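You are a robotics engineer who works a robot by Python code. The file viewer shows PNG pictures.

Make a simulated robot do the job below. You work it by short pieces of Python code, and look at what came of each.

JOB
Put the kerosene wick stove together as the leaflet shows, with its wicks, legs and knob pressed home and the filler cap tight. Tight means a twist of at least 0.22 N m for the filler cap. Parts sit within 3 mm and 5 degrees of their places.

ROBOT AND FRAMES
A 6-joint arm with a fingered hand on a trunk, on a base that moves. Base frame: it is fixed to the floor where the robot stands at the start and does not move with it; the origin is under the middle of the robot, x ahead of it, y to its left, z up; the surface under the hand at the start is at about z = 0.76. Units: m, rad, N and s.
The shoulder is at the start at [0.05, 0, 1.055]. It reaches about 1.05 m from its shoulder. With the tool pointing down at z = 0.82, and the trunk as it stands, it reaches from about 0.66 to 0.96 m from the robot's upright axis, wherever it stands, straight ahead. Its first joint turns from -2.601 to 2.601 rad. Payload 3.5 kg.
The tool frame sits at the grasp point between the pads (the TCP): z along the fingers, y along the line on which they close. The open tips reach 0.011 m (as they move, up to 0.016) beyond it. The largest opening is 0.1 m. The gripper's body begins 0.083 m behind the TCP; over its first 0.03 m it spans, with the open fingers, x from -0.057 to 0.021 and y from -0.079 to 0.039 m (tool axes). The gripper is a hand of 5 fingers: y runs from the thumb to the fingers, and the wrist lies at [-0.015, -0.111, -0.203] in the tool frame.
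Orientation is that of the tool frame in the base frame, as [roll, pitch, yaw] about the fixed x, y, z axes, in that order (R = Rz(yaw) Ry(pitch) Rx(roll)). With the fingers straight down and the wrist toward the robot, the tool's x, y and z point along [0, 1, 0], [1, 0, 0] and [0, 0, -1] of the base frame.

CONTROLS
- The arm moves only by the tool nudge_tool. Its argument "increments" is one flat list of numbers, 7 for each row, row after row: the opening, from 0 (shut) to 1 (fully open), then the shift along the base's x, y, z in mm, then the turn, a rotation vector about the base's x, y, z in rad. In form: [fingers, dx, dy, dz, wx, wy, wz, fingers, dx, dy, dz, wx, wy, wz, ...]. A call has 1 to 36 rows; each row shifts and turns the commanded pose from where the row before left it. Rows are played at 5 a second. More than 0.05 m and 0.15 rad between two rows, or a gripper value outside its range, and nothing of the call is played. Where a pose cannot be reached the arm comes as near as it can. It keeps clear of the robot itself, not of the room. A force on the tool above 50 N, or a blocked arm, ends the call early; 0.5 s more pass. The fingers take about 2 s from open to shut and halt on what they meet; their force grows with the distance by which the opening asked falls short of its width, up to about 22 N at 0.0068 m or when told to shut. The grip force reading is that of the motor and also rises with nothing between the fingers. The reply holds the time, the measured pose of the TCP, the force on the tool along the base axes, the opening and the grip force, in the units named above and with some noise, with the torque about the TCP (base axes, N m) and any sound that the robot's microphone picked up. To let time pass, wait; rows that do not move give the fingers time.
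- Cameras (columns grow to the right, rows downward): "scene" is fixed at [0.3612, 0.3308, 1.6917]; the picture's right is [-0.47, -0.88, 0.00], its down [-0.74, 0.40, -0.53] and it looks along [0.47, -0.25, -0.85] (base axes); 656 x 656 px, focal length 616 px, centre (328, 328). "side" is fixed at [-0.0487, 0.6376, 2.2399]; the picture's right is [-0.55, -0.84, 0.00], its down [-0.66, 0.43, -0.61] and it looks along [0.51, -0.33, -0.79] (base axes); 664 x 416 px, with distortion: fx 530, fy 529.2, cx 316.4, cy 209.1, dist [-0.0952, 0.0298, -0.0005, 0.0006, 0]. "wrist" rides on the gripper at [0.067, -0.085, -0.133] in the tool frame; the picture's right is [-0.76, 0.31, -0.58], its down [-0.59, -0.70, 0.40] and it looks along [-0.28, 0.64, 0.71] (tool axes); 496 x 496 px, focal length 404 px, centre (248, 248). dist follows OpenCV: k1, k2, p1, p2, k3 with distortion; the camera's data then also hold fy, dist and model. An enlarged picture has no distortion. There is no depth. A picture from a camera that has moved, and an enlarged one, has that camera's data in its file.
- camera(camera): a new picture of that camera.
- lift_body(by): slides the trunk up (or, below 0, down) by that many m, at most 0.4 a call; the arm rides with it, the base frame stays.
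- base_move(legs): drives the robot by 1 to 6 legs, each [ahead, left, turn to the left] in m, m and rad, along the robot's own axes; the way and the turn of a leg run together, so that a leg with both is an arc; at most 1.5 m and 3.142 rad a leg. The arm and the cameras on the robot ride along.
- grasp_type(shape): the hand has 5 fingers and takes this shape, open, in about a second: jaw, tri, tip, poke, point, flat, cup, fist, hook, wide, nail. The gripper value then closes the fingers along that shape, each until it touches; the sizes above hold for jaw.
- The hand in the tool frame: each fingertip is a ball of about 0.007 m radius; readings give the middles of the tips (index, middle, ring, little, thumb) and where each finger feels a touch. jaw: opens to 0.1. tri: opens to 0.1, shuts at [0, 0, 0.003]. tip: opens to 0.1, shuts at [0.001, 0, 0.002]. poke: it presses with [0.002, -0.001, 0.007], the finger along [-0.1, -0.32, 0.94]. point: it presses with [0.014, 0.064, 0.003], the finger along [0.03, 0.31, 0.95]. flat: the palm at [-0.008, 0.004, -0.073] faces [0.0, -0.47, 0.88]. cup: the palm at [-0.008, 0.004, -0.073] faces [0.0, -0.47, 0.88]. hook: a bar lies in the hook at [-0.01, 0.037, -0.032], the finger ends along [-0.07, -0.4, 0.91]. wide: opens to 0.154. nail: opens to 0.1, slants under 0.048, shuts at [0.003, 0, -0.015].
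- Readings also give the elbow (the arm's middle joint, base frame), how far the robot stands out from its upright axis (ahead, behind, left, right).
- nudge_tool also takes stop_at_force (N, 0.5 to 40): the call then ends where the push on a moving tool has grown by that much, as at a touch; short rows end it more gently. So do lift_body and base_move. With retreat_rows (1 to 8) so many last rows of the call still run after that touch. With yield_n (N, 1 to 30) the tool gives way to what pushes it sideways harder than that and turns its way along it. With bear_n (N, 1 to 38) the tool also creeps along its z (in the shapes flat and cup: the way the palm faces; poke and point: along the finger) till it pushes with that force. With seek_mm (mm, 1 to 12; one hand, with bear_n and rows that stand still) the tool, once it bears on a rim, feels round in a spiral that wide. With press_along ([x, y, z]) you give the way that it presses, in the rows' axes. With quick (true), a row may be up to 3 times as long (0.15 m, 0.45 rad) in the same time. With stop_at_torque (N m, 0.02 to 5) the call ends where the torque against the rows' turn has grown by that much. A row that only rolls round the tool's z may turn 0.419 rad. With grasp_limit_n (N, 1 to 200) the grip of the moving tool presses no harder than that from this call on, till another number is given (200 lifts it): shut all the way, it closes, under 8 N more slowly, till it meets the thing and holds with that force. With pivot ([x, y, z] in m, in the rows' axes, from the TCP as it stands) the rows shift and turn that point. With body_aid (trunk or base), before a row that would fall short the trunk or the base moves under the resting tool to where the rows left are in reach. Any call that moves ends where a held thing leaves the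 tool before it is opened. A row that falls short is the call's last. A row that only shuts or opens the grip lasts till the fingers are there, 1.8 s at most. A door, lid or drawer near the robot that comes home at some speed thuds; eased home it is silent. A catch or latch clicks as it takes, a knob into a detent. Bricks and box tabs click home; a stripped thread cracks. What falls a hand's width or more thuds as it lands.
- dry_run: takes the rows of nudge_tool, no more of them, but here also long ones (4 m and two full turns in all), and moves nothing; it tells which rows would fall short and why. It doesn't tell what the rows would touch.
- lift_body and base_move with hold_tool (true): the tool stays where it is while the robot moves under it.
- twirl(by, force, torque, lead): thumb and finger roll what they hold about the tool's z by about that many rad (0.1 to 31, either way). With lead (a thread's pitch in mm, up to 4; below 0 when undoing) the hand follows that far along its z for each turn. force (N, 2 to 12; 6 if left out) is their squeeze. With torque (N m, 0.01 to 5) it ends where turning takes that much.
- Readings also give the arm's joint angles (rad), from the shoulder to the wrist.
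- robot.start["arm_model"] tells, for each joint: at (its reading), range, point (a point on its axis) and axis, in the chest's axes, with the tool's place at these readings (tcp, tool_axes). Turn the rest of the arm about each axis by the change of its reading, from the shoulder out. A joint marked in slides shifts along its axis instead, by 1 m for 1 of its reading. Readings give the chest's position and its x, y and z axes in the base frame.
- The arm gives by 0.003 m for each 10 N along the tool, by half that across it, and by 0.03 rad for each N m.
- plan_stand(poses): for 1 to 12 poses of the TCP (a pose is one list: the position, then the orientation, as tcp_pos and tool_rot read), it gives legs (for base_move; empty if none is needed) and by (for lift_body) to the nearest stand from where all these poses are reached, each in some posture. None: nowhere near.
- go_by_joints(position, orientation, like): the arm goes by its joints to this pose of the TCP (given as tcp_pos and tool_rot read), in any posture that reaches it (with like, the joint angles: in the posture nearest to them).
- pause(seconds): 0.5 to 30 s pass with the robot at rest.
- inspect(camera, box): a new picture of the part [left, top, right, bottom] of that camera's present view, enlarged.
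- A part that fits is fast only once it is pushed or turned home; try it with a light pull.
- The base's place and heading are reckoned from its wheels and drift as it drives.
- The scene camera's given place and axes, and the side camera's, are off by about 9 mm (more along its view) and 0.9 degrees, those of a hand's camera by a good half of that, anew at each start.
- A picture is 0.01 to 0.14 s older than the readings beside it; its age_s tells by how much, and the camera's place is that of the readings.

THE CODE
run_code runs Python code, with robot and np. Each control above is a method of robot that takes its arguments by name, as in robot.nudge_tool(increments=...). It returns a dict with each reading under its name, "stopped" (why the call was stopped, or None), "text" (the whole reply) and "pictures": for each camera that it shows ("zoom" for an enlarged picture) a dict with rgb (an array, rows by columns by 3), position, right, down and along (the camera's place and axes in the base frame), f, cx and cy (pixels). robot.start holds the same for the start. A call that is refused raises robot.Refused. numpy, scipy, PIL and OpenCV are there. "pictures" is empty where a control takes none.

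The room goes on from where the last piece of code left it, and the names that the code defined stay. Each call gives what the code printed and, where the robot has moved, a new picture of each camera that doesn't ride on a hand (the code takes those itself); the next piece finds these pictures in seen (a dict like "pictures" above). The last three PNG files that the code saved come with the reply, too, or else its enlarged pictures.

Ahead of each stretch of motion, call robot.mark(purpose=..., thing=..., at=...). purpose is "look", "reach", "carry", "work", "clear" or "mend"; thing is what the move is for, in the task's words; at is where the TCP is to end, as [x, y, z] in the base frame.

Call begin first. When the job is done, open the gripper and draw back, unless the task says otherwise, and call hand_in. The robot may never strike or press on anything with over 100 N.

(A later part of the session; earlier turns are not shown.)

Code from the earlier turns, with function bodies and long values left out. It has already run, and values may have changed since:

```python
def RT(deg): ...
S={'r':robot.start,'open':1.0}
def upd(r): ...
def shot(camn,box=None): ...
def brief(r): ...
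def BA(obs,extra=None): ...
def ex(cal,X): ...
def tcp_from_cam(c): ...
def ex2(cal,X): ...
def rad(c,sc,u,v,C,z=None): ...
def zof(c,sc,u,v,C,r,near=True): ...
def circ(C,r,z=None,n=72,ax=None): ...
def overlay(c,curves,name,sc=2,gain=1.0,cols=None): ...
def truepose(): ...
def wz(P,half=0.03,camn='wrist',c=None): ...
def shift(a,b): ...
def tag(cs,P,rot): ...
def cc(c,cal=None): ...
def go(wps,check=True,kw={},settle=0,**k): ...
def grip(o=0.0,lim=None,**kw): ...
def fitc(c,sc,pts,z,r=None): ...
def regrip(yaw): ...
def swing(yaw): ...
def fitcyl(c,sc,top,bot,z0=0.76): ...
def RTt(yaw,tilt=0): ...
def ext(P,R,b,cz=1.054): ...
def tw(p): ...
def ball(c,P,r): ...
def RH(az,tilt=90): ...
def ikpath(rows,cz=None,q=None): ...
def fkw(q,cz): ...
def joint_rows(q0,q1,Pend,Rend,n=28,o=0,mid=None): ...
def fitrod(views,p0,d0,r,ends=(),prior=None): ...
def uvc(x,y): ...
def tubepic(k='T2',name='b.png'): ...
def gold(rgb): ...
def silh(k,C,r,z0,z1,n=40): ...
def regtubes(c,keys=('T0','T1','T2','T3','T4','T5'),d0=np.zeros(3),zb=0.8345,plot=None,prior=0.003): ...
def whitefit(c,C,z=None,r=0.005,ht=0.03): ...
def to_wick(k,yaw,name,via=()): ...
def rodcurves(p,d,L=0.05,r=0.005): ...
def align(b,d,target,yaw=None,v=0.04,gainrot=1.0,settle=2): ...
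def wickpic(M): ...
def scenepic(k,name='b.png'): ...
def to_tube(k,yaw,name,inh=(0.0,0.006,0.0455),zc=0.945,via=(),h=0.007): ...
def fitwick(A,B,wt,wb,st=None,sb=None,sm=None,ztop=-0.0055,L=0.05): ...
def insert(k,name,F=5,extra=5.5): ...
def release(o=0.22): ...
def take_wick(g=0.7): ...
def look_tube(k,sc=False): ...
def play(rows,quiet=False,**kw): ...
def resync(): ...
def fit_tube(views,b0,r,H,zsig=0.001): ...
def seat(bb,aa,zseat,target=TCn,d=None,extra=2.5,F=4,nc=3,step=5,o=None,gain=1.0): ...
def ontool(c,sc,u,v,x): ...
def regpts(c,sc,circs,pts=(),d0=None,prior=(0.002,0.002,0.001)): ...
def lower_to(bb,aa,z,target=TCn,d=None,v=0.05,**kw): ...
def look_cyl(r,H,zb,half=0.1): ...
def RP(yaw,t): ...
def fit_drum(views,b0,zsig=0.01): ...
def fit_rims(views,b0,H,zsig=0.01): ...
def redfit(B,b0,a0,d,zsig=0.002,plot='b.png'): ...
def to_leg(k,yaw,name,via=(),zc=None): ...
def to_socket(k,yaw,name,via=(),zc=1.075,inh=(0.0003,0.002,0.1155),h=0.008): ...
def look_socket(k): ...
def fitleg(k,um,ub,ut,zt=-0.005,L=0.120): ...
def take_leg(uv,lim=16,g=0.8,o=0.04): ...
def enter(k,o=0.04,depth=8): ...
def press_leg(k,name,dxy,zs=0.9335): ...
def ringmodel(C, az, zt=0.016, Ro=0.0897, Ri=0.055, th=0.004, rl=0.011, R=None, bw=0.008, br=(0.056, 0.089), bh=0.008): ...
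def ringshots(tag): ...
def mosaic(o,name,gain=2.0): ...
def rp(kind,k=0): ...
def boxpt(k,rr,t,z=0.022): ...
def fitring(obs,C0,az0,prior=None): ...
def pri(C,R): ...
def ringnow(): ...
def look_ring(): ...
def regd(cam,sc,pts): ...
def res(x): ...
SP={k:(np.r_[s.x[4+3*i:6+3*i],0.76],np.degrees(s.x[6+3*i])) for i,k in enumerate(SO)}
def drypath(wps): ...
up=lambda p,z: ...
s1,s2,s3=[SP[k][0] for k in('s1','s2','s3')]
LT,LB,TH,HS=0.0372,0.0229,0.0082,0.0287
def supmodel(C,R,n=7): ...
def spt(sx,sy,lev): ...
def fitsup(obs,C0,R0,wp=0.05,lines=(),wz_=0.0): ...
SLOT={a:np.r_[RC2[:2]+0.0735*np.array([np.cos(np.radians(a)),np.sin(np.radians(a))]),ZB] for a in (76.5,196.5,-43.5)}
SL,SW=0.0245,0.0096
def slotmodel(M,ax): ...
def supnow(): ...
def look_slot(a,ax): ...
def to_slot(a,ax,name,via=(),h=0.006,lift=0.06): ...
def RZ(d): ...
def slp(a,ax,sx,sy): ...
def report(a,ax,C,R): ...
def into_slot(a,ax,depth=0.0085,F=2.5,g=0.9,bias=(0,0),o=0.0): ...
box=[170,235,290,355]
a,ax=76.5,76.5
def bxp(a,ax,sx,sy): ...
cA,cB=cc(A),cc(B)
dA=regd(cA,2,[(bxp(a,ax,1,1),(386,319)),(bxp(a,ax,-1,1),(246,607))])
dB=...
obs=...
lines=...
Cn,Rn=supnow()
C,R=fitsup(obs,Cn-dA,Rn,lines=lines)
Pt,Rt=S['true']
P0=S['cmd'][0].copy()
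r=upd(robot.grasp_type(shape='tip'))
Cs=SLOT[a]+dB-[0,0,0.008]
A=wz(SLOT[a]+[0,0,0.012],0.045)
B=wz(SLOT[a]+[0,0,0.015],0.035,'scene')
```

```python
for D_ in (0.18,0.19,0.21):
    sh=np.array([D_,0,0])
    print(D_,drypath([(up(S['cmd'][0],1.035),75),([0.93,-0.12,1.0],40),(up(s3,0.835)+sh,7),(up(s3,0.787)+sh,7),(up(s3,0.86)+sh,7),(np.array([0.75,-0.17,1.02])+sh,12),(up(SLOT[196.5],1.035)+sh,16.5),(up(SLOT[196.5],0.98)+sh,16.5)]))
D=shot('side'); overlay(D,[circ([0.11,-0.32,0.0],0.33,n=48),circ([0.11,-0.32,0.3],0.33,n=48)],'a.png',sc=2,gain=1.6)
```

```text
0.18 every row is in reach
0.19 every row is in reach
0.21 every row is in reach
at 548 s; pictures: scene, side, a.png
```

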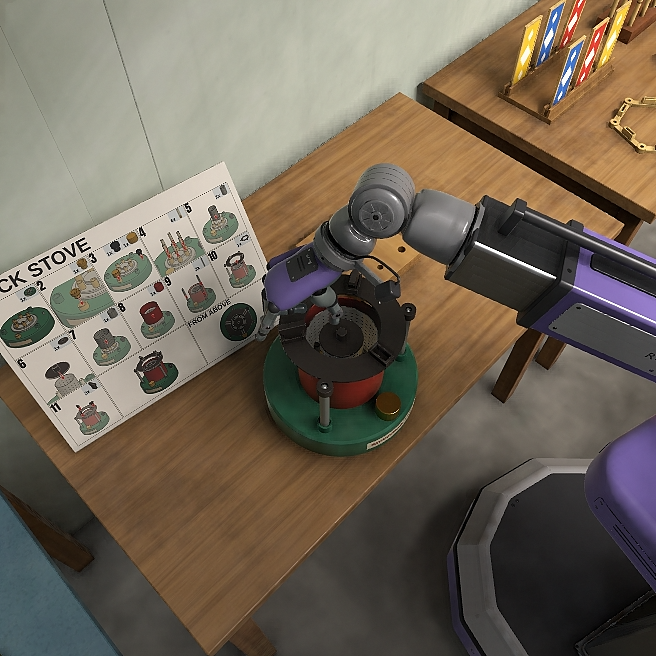

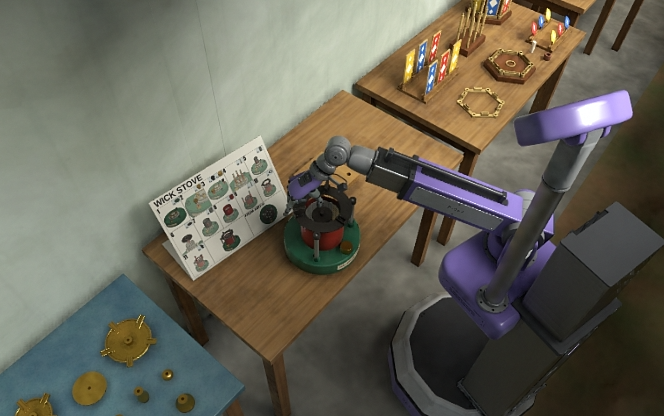

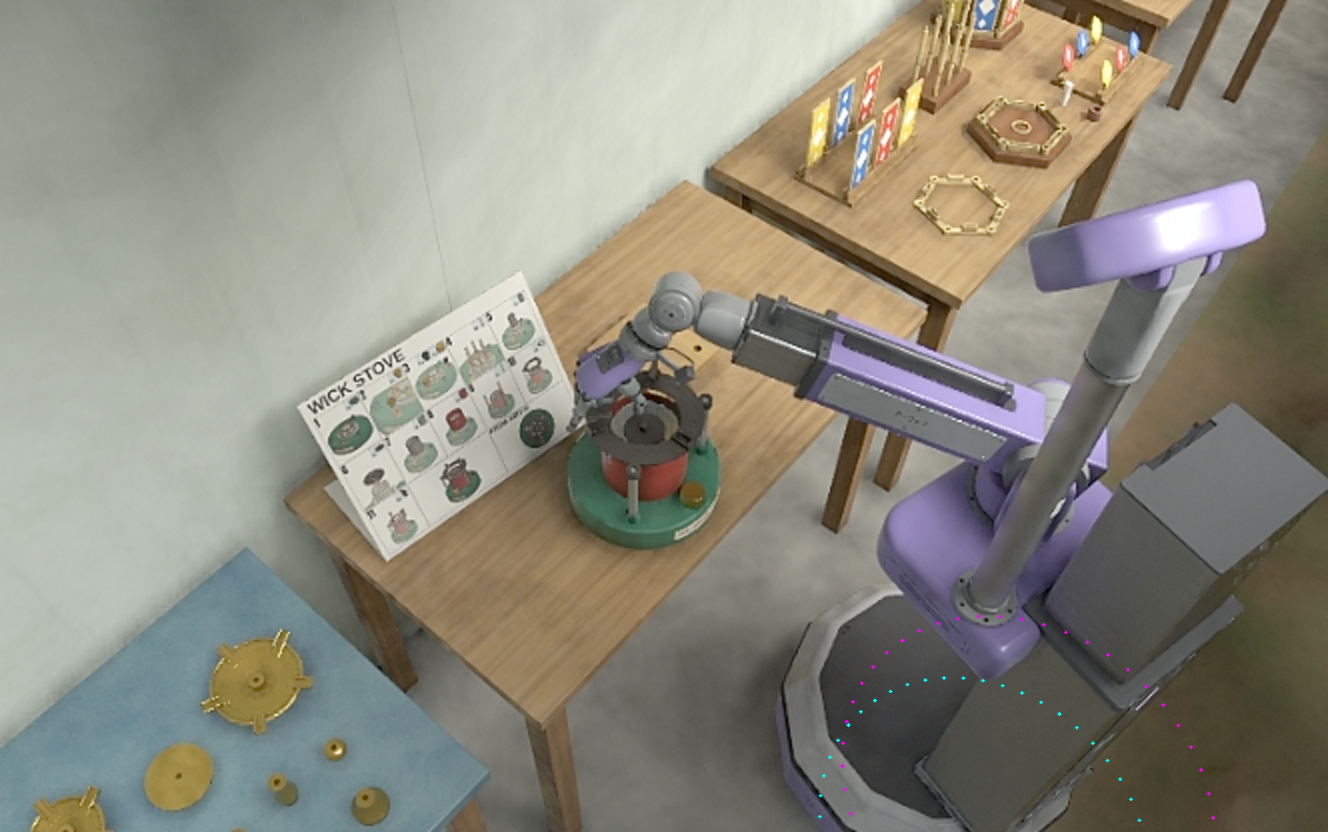

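```python
G=np.r_[s3[:2],0.7885]; YS=SP['s3'][1]; P0=S['cmd'][0].copy()
robot.mark(purpose='reach',thing='third pan support',at=[float(x) for x in G])
r=go([(np.r_[P0[:2],1.04],None,0.9),(np.array([0.925,-0.10,1.02]),RT(40),0.65),(np.array([G[0]+0.19,G[1],0.83]),RT(YS),0.52)],v=0.22,blend=0.035)
r=upd(robot.base_move(legs=[[-0.19,0,0]])); resync(); brief(r); print(r['text'][-260:]); print([r['fingertips'][i] for i in(0,1,4)])
print(S['true'][0])
A=wz(s3+[0,0,0.025],0.05); overlay(A,supmodel(*SP['s3']),'a.png',sc=2,gain=1.6)
Cz=wz(s3+[0,0,0.035],0.06,'scene'); overlay(Cz,supmodel(*SP['s3']),'c.png',sc=1.5,gain=1.6)
```

```text
t 553.2 P [ 0.9642 -0.3449  0.8281] yaw 7.2 tilt [-0.02  0.61] F [-0.1, 0.1, -0.3] T [0.0, 0.04, -0.01] gap 0.0528 g 0.0 stop None
   | joints allow a turn about the tool's z of: [2.443, -2.094]
   cam [ 0.9637 -0.346   0.828 ] mean-cmd mm [ 1.2 -0.9 -2. ] rot [0.01 0.57] yaw 7.24
t 555.0 P [ 0.7749 -0.3435  0.8291] yaw 7.4 tilt [0.   0.44] F [0.3, 0.4, -0.1] T [0.04, -0.01, -0.03] gap 0.0528 g 0.0 stop None
1]
trunk travel left (down, up): [-0.548, 0.162]
robot x, y, heading: [0.1121, -0.3171, -0.003]
stands out: [0.705, 0.33, 0.31, 0.31]
chest position: [0.1143, -0.3188, 1.0528]
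chest axes: [[1.0, 0.0015, -0.0006], [-0.0015, 1.0, -0.0005], [0.0006, 0.0005, 1.0]]
[[-0.0005, 0.0329, 0.0043], [-0.0088, -0.0109, -0.0313], [-0.0001, -0.0342, 0.003]]
[ 0.7747 -0.3455  0.8288]
at 555 s; pictures: scene, side, a.png, c.png
```

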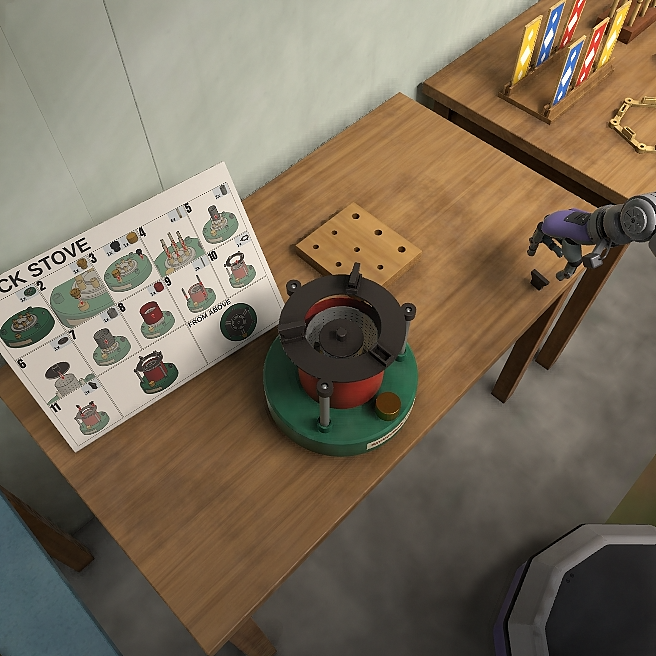

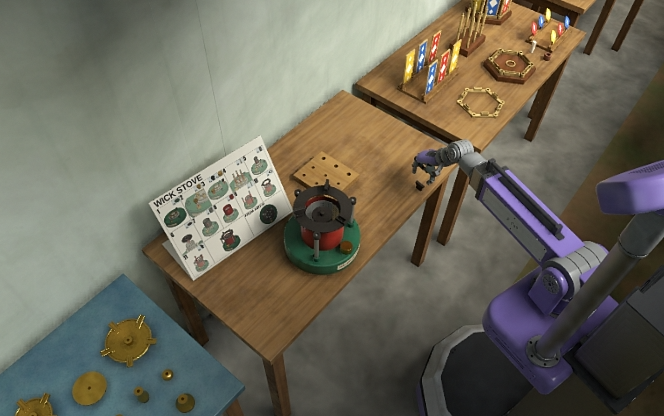

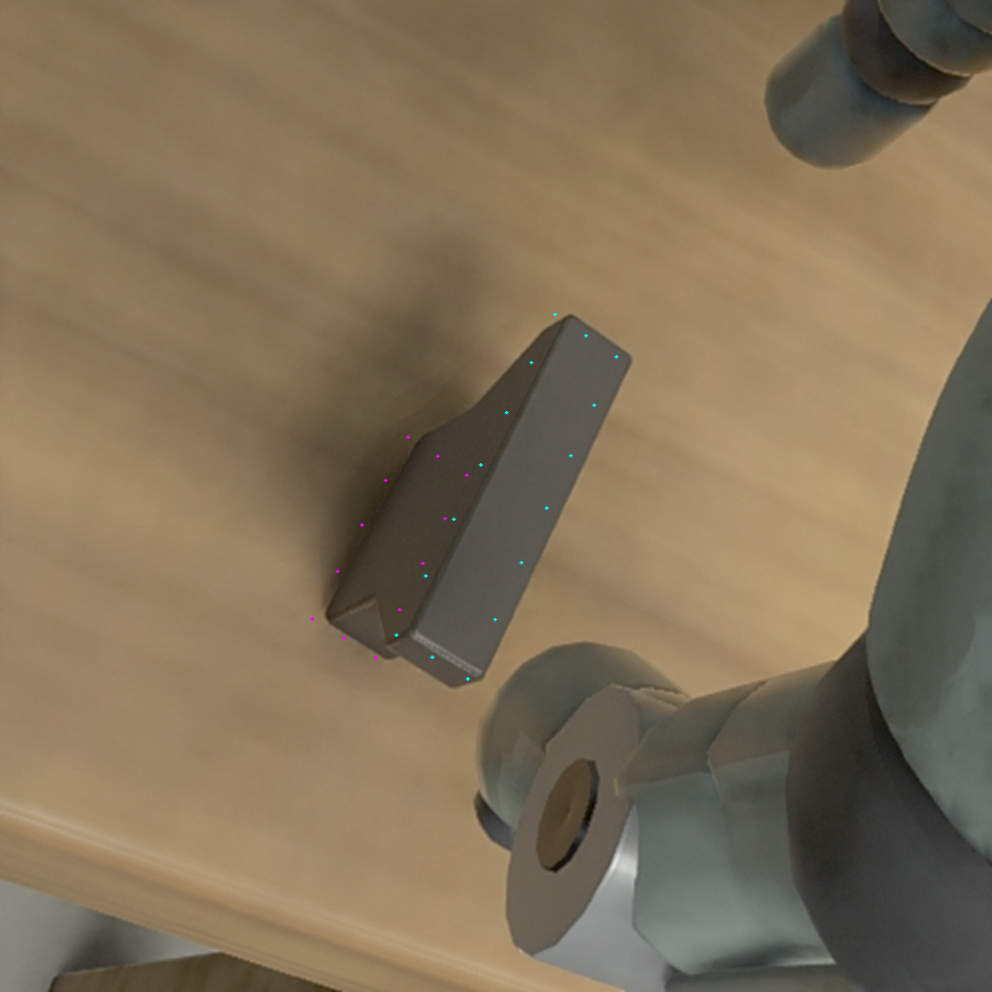

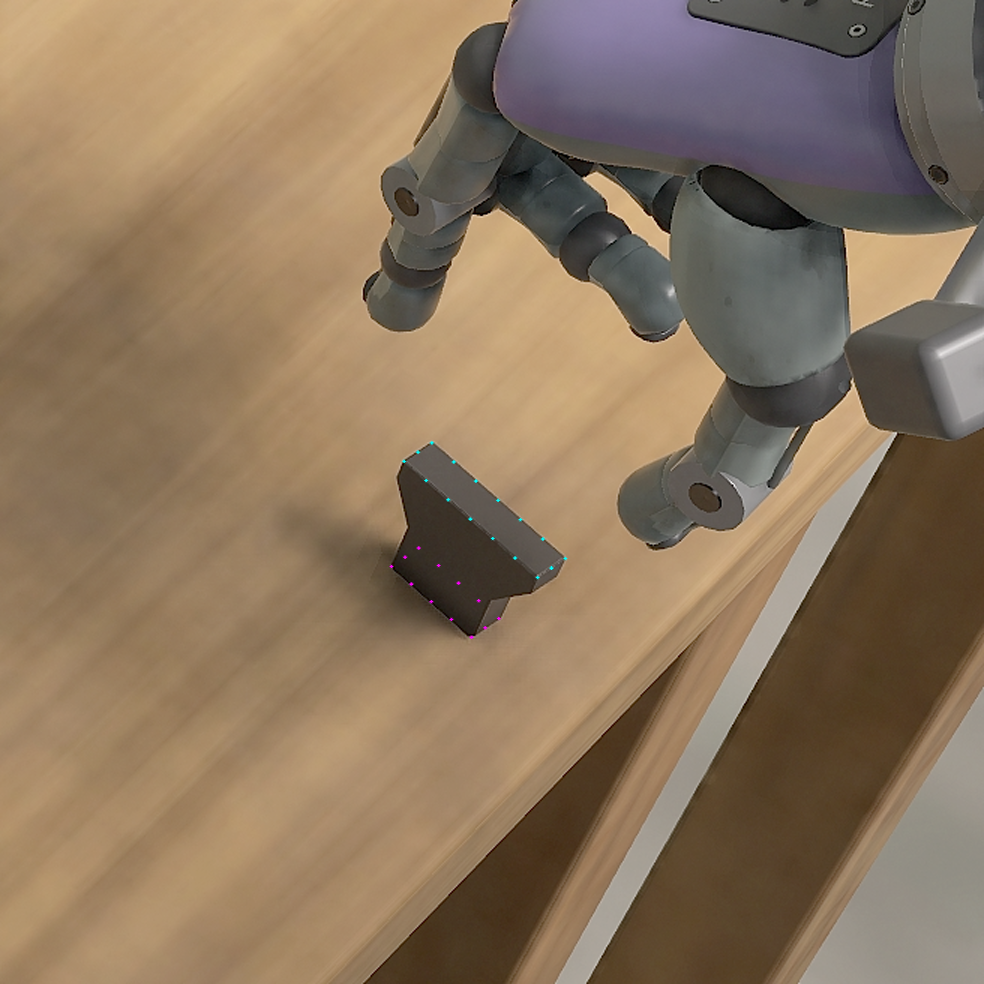

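```python
cA=cc(A); Q=RZ(YS)
dW=regd(cA,2,[(s3+Q@spt(1,1,'t'),(570,317)),(s3+Q@spt(1,-1,'t'),(631,358)),(s3+Q@spt(-1,1,'t'),(414,633)),(s3+Q@spt(-1,-1,'t'),(483,676)),(s3+Q@spt(-1,1,'b'),(328,617))])
Pt,Rt=S['true']; T=G+dW-RT(YS)@np.array([0.0002,-0.0005,0]); dl=T-Pt; print(dl*1000)
P0=S['cmd'][0].copy()
r=go([(P0+np.r_[dl[:2],-0.018],RT(YS),0.52),(P0+dl+[0,0,0.0006],RT(YS),0.47)],v=0.08,blend=0.01); print([r['fingertips'][i] for i in(0,1,4)])
A=wz(s3+[0,0,0.02],0.045); overlay(A,supmodel(s3+dW,YS),'a.png',sc=2,gain=1.6)
Cz=wz(s3+[0,0,0.03],0.05,'scene'); overlay(Cz,supmodel(*SP['s3']),'c.png',sc=1.5,gain=1.6)
Pt,Rt=S['true']; print('top centre in tool',Rt.T@(s3+dW+[0,0,HS]-Pt))
```

```text
reg [ 0.8969 -1.2072  0.4072] [-0.08  0.14 -0.4   0.06  0.16 -0.02 -0.01 -0.16  0.27  0.02  0.2 ]
[ -0.5309  -0.4746 -39.9   ]
t 556.3 P [ 0.7747 -0.3444  0.7891] yaw 6.9 tilt [-0.08  0.2 ] F [-0.4, -0.1, 0.8] T [-0.03, 0.0, 0.01] gap 0.0482 g 0.0 stop None
   | joints allow a turn about the tool's z of: [2.618, -2.269]
   cam [ 0.7739 -0.3455  0.7897] mean-cmd mm [ 0.1  0.  -0.3] rot [-0.29  0.2 ] yaw 6.84
[[0.0002, 0.0289, 0.0041], [-0.0097, -0.012, -0.0316], [0.0005, -0.0318, 0.0034]]
top centre in tool [-0.0003 -0.0004  0.0006]
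at 556 s; pictures: scene, side, a.png, c.png
```

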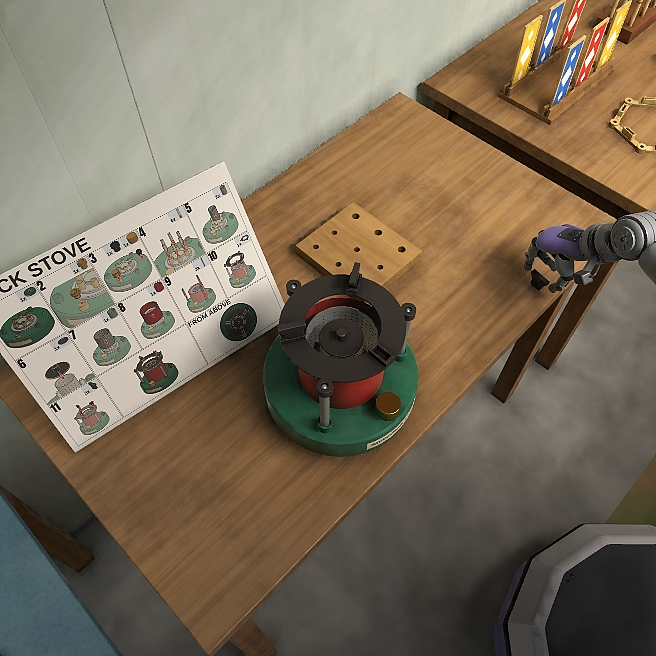

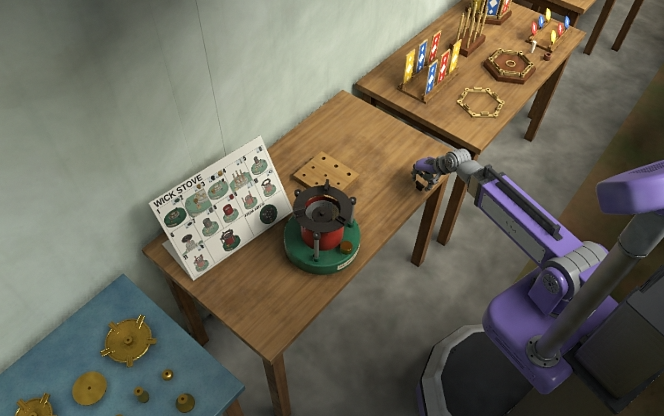

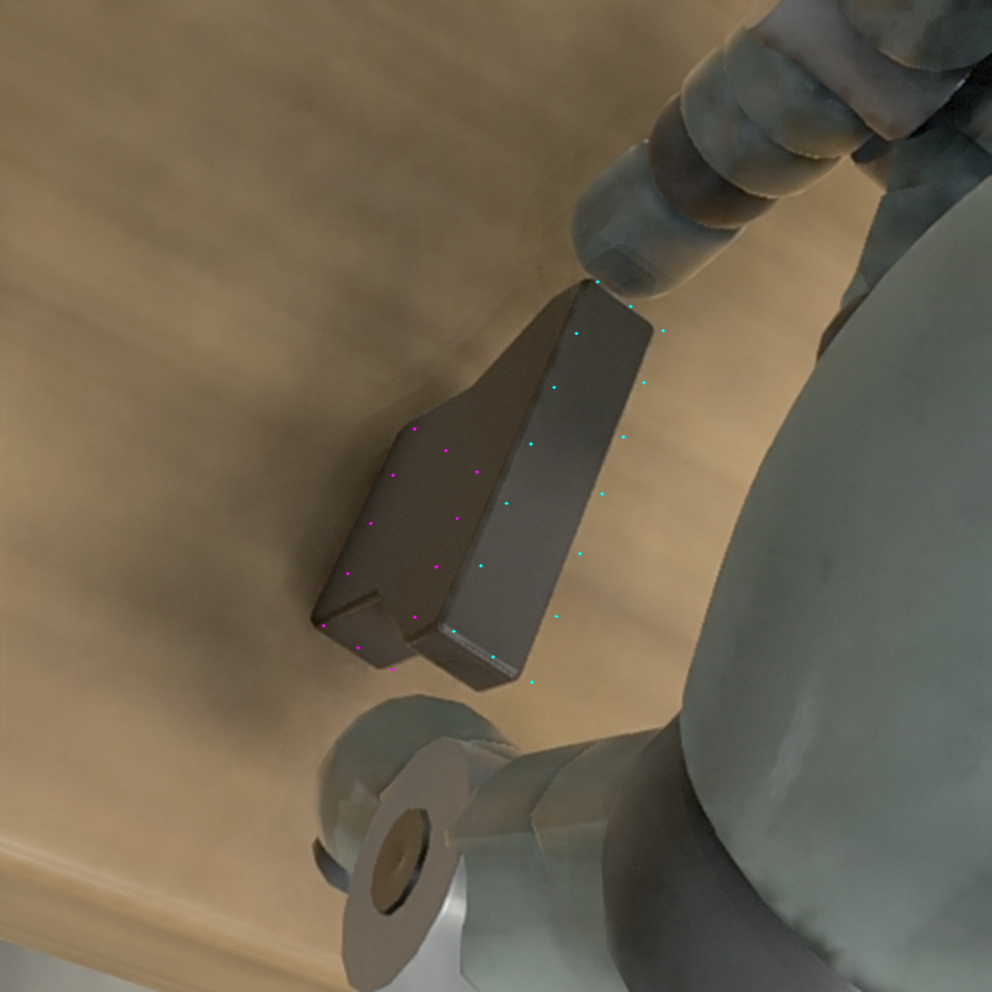

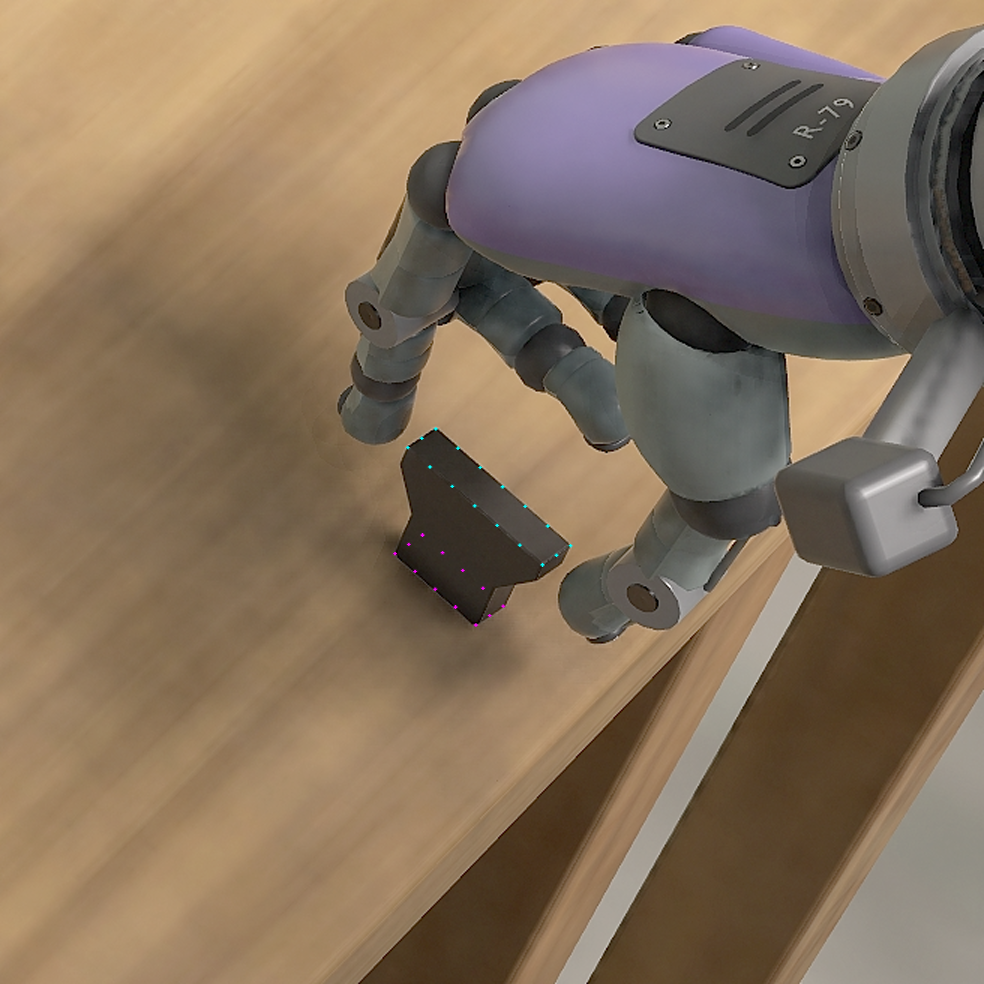

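```python
r=play([[0.43,0,0.5,-0.8,0,0,0]]+[[0.2,0,0,0,0,0,0]]*3,grasp_limit_n=6); print([r['fingertips'][i] for i in(0,1,4)])
A=shot('wrist',box); overlay(A,supmodel(s3+dW,YS),'a.png',sc=2,gain=1.8)
Cz=wz(s3+[0,0,0.02],0.04,'scene'); overlay(Cz,supmodel(*SP['s3']),'c.png',sc=1.5,gain=1.8)
```

```text
t 558.4 P [ 0.7729 -0.3435  0.788 ] yaw 6.9 tilt [-0.08  0.2 ] F [0.7, -0.1, 0.3] T [0.0, 0.04, 0.01] gap 0.0298 g 6.4 stop None
   | mean force: [0.03, 0.28, 0.19]
   | touch: [[-0.0001, 0.0152, 0.0024], -, -, -, [0.0003, -0.0226, 0.0031]]
   | joints allow a turn about the tool's z of: [2.618, -2.269]
   cam [ 0.7735 -0.3449  0.7879] mean-cmd mm [-1.1  0.3 -0.8] rot [-0.2   0.16] yaw 6.89
[[0.0003, 0.0193, 0.0043], [-0.0085, -0.0159, -0.0429], [0.0009, -0.0282, 0.0031]]
at 558 s; pictures: scene, side, a.png, c.png
```

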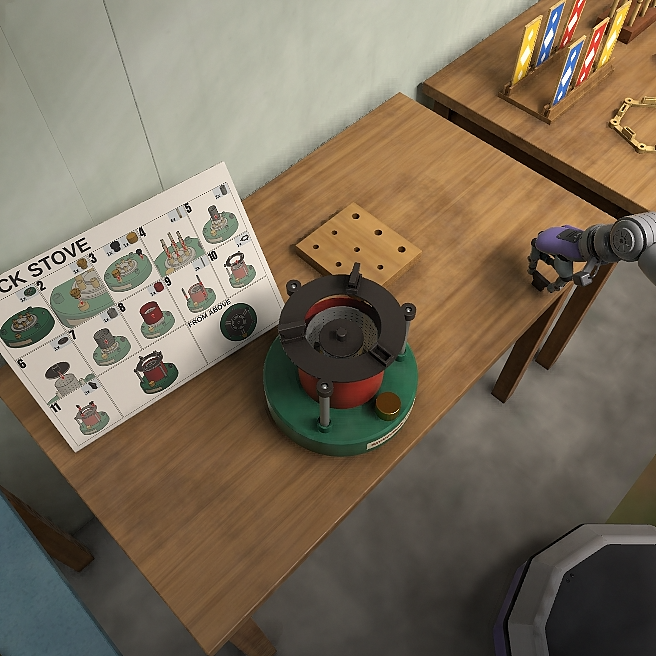

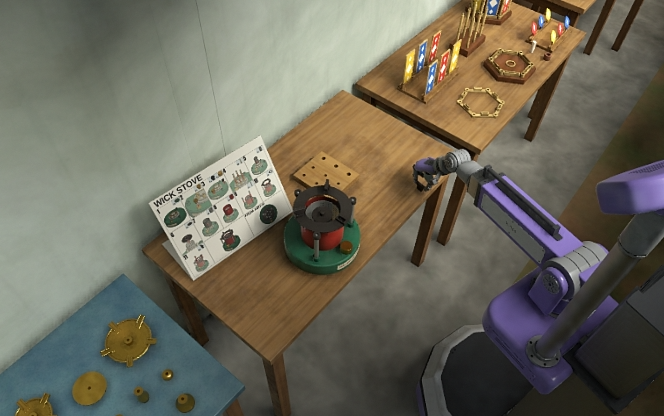

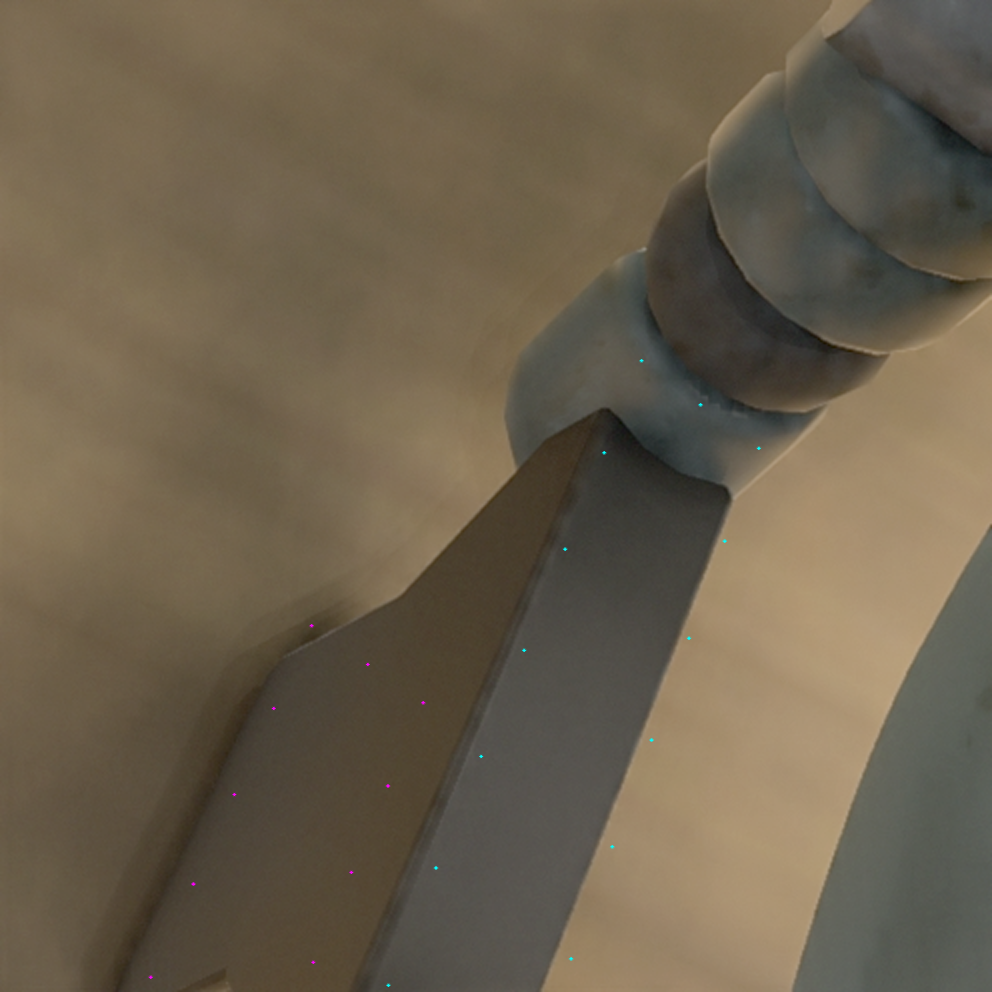

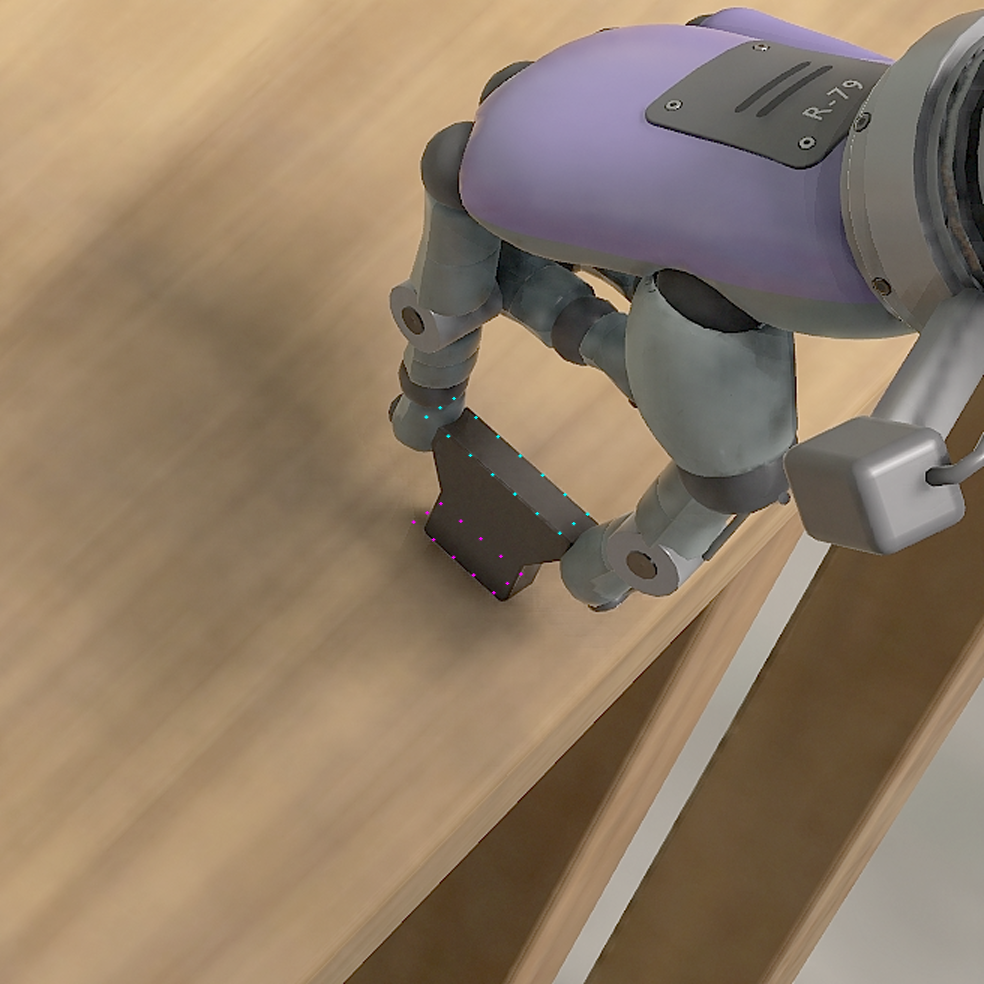

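```python
Pt,Rt=S['true']; HC=np.array([0.0,-0.0035,0.0275]); HR_=Rt.T@RZ(YS)
DT2=np.array([0.0003,0.0003,0.0003]); a,ax=196.5,16.5
A,B=to_slot(a,ax,'third pan support',via=[(np.array([0.755,-0.17,1.02]),RT(12),None)])
```

```text
[0.7015 0.0609 0.9956] 16.383684767743055
t 562.5 P [0.7002 0.0607 0.9963] yaw 16.3 tilt [-0.17  0.17] F [0.7, 0.0, -0.3] T [0.03, -0.01, -0.01] gap 0.0299 g 5.8 stop None
   | mean force: [0.46, 0.39, -0.57]
   | touch: [[-0.0002, 0.0156, 0.0028], -, -, -, [0.0006, -0.0237, 0.0036]]
   | joints allow a turn about the tool's z of: [1.396, -1.222]
   cam [0.7031 0.0606 0.9966] mean-cmd mm [ 0.1 -0.3  0.9] rot [-0.24  0.02] yaw 16.12
[[0.0003, 0.0193, 0.0043], [-0.0078, -0.0152, -0.049], [0.0009, -0.0282, 0.0031]]
at 563 s; pictures: scene, side, a.png, b.png
```

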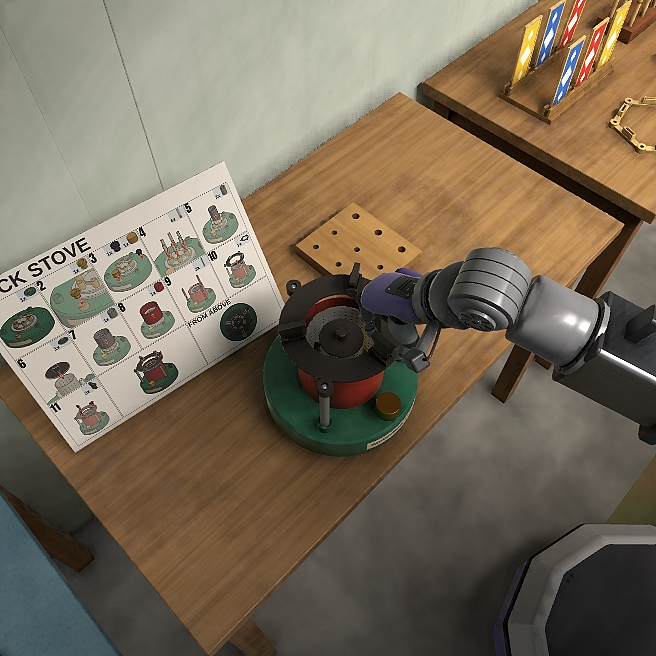

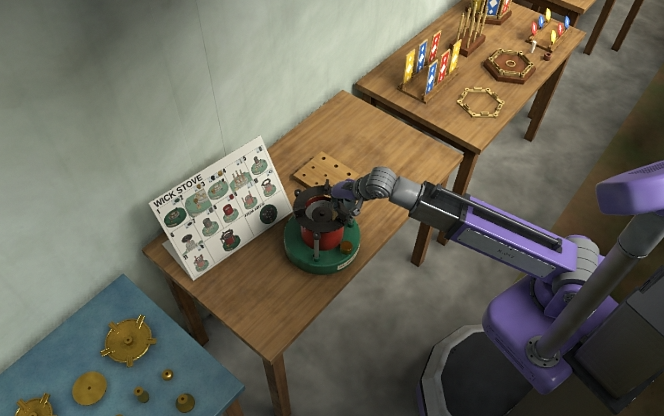

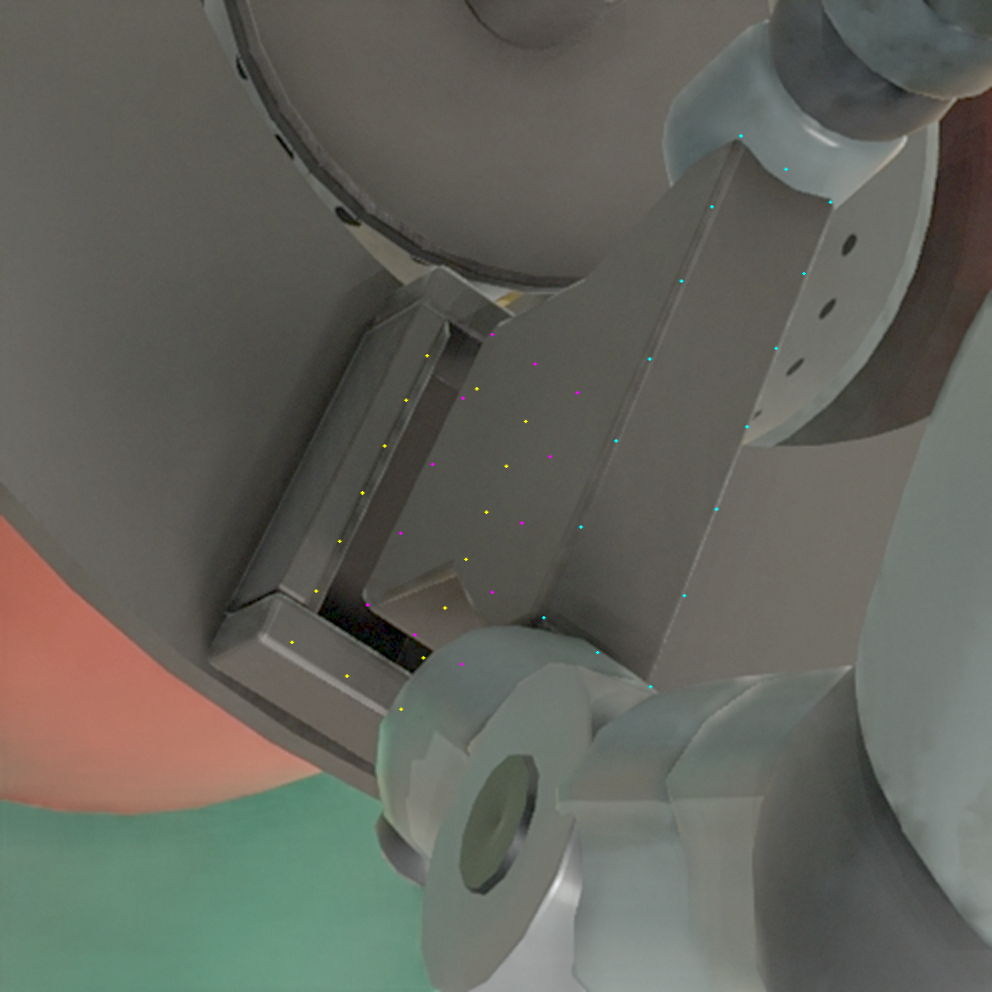

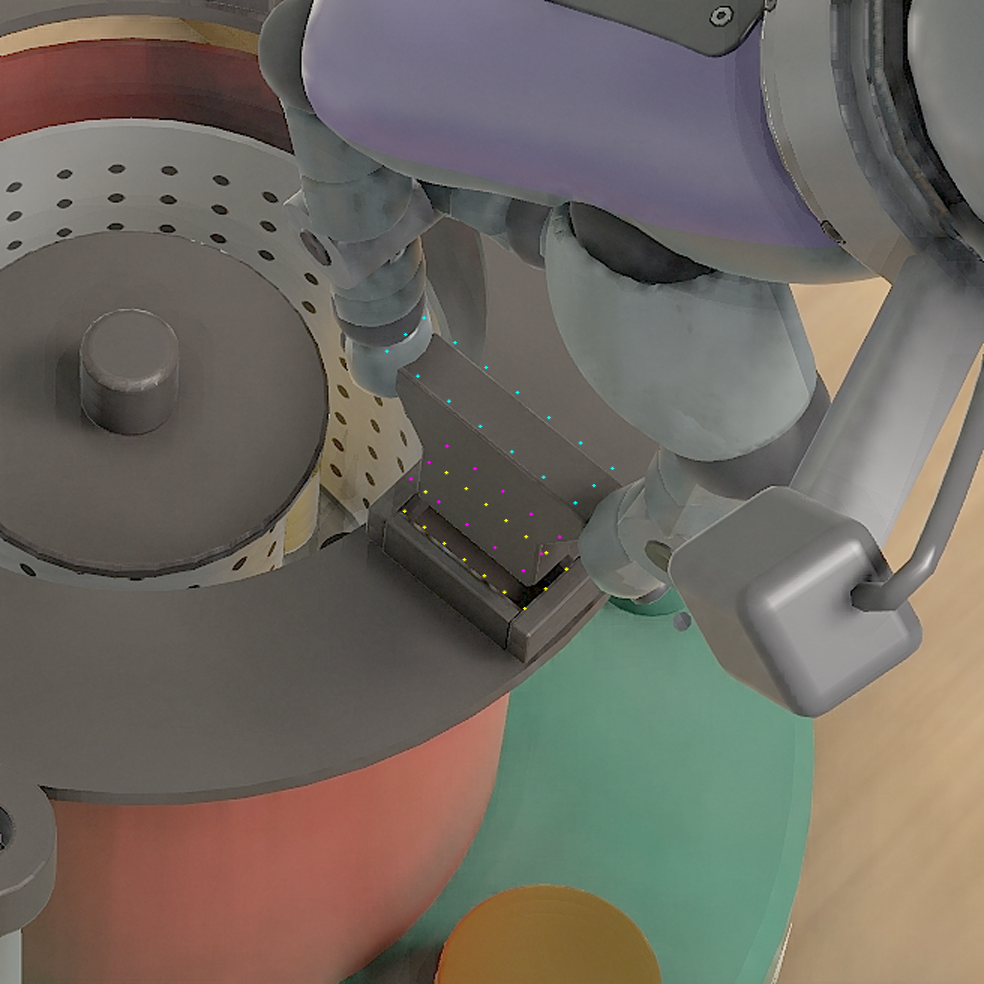

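```python
cA,cB=cc(A),cc(B)
dA=regd(cA,2,[(bxp(a,ax,1,1),(420,304)),(bxp(a,ax,-1,1),(277,593))])
dB=regd(cB,1.5,[(bxp(a,ax,1,1),(387,522)),(bxp(a,ax,-1,1),(509,620))])
obs=[(cA,2,spt(1,1,'t'),(739,142),dA),(cA,2,spt(1,-1,'t'),(832,205),dA),(cA,2,spt(-1,1,'b'),(366,596),dA),(cA,2,spt(-1,1,'n'),(454,566),dA),(cA,2,spt(1,1,'b'),(497,327),dA),
     (cB,1.5,spt(1,-1,'t'),(436,334),dB),(cB,1.5,spt(1,1,'t'),(399,368),dB),(cB,1.5,spt(-1,1,'t'),(587,518),dB),(cB,1.5,spt(-1,1,'b'),(536,584),dB),(cB,1.5,spt(1,1,'b'),(421,492),dB)]
lines=[(cA,2,spt(1,1,'t'),spt(-1,1,'t'),uv,dA) for uv in((617,432),(577,530))]+[(cA,2,spt(1,-1,'t'),spt(-1,-1,'t'),uv,dA) for uv in((742,440),(652,670))]
Cn,Rn=supnow(); C,R=fitsup(obs,Cn-dA,Rn,lines=lines,wz_=0.3); report(a,ax,C,R); print(Cn-dA)
overlay(A,supmodel(C+dA,R)+[slotmodel(SLOT[a]+dA,ax)],'a.png',sc=2,gain=2.0); overlay(B,supmodel(C+dB,R)+[slotmodel(SLOT[a]+dB,ax)],'b.png',sc=1.5,gain=2.0)
```

```text
reg [3.4247 0.2664 0.2273] [-0.3   0.33  0.27 -0.31  0.11]
reg [0.6002 0.0157 0.0175] [ 0.14  0.04 -0.14 -0.04  0.01]
C [0.6956 0.0599 0.9702] axis 16.4 up [-0.019 -0.01   1.   ] res [ 0.14 -0.14 -0.34 -0.1   0.1   0.34  0.11  0.24 -0.27  0.32 -0.01  0.04  0.24 -0.28  0.    0.02 -0.63 -0.19 -0.04 -0.15  0.17  0.12 -0.33 -0.16]
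foot-slot (along,across,up) mm [-2.08  0.98  8.42] rot (roll,pitch,yaw) [ 0.3 -1.2 -0.1]
[0.6963 0.0592 0.9689]
at 563 s; pictures: a.png, b.png
```

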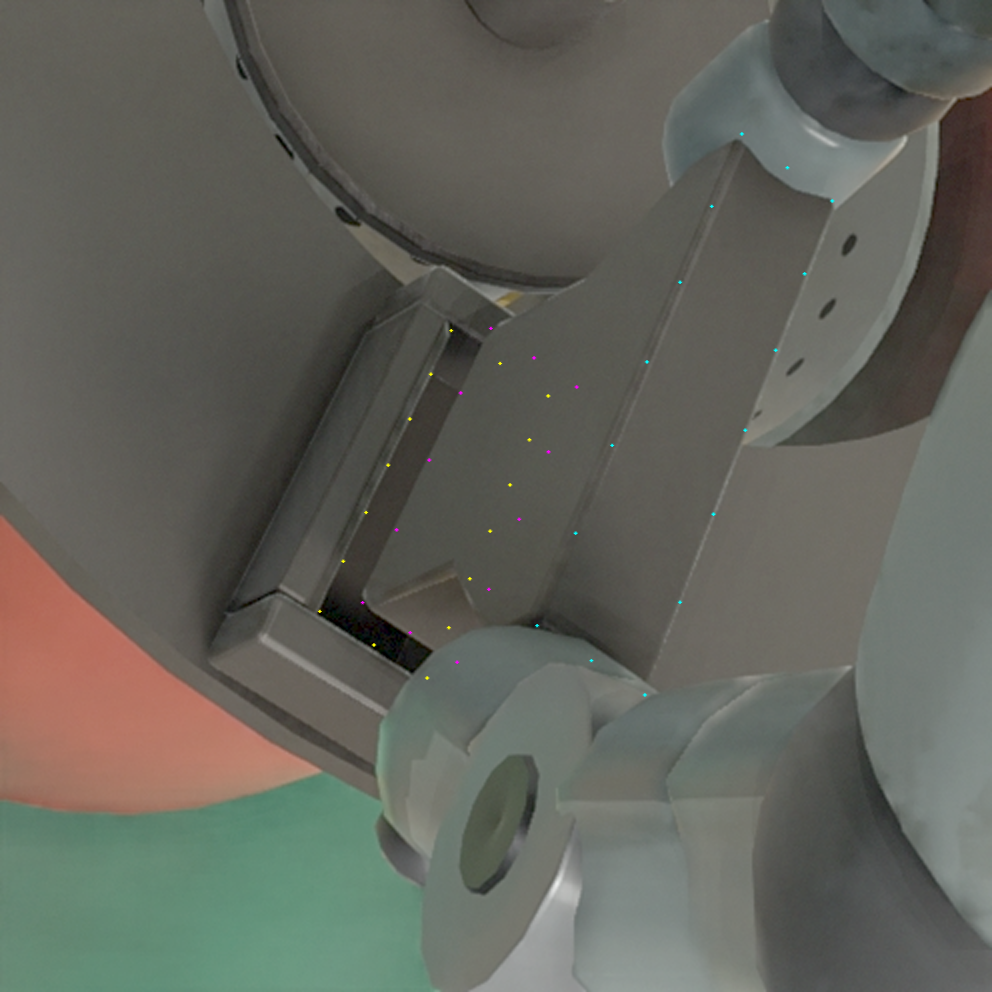

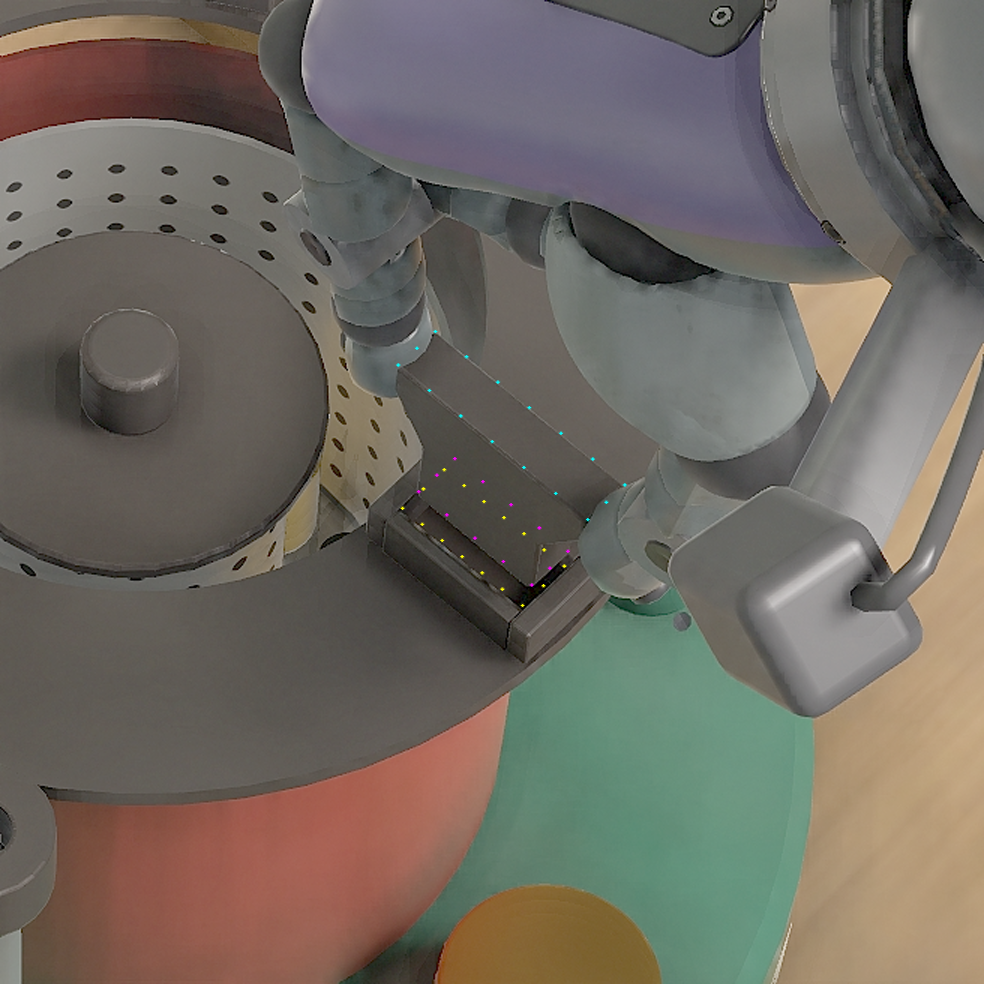

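```python
C=SLOT[a]+RZ(ax)@np.array([-1.6,0.55,7.2])/1000; S['fit']=(C,R)
Pt,Rt=S['true']; HC,HR_=Rt.T@(C+dA-Pt),Rt.T@R
r=into_slot(a,ax,o=0.2,F=2.0,g=0.95,depth=0.009); A,B=look_slot(a,ax)
```

```text
t 564.9 P [0.7039 0.0625 0.9816] yaw 16.6 tilt [-0.8   1.29] F [0.1, -0.8, 2.1] T [0.03, -0.02, 0.02] gap 0.0298 g 5.6 stop stopped in row 8: the force on the tool changed by as much as was asked; the commanded pose now lies on the row's line, as far along as the tool got
   | touch: [[0.0002, 0.0146, 0.0026], -, -, -, [-0.0005, -0.0232, 0.0028]]
   | joints allow a turn about the tool's z of: [1.396, -1.222]
   | stopped in row 8: the force on the tool changed by as much as was asked; the commanded pose now lies on the row's line, as far along as the tool got
   cam [0.703  0.0605 0.981 ] mean-cmd mm [-0.2  0.5  1.8] rot [-0.96  1.29] yaw 16.73
down 15.1 of 7.3 + slot
at 565 s; pictures: scene, side, a.png, b.png
```

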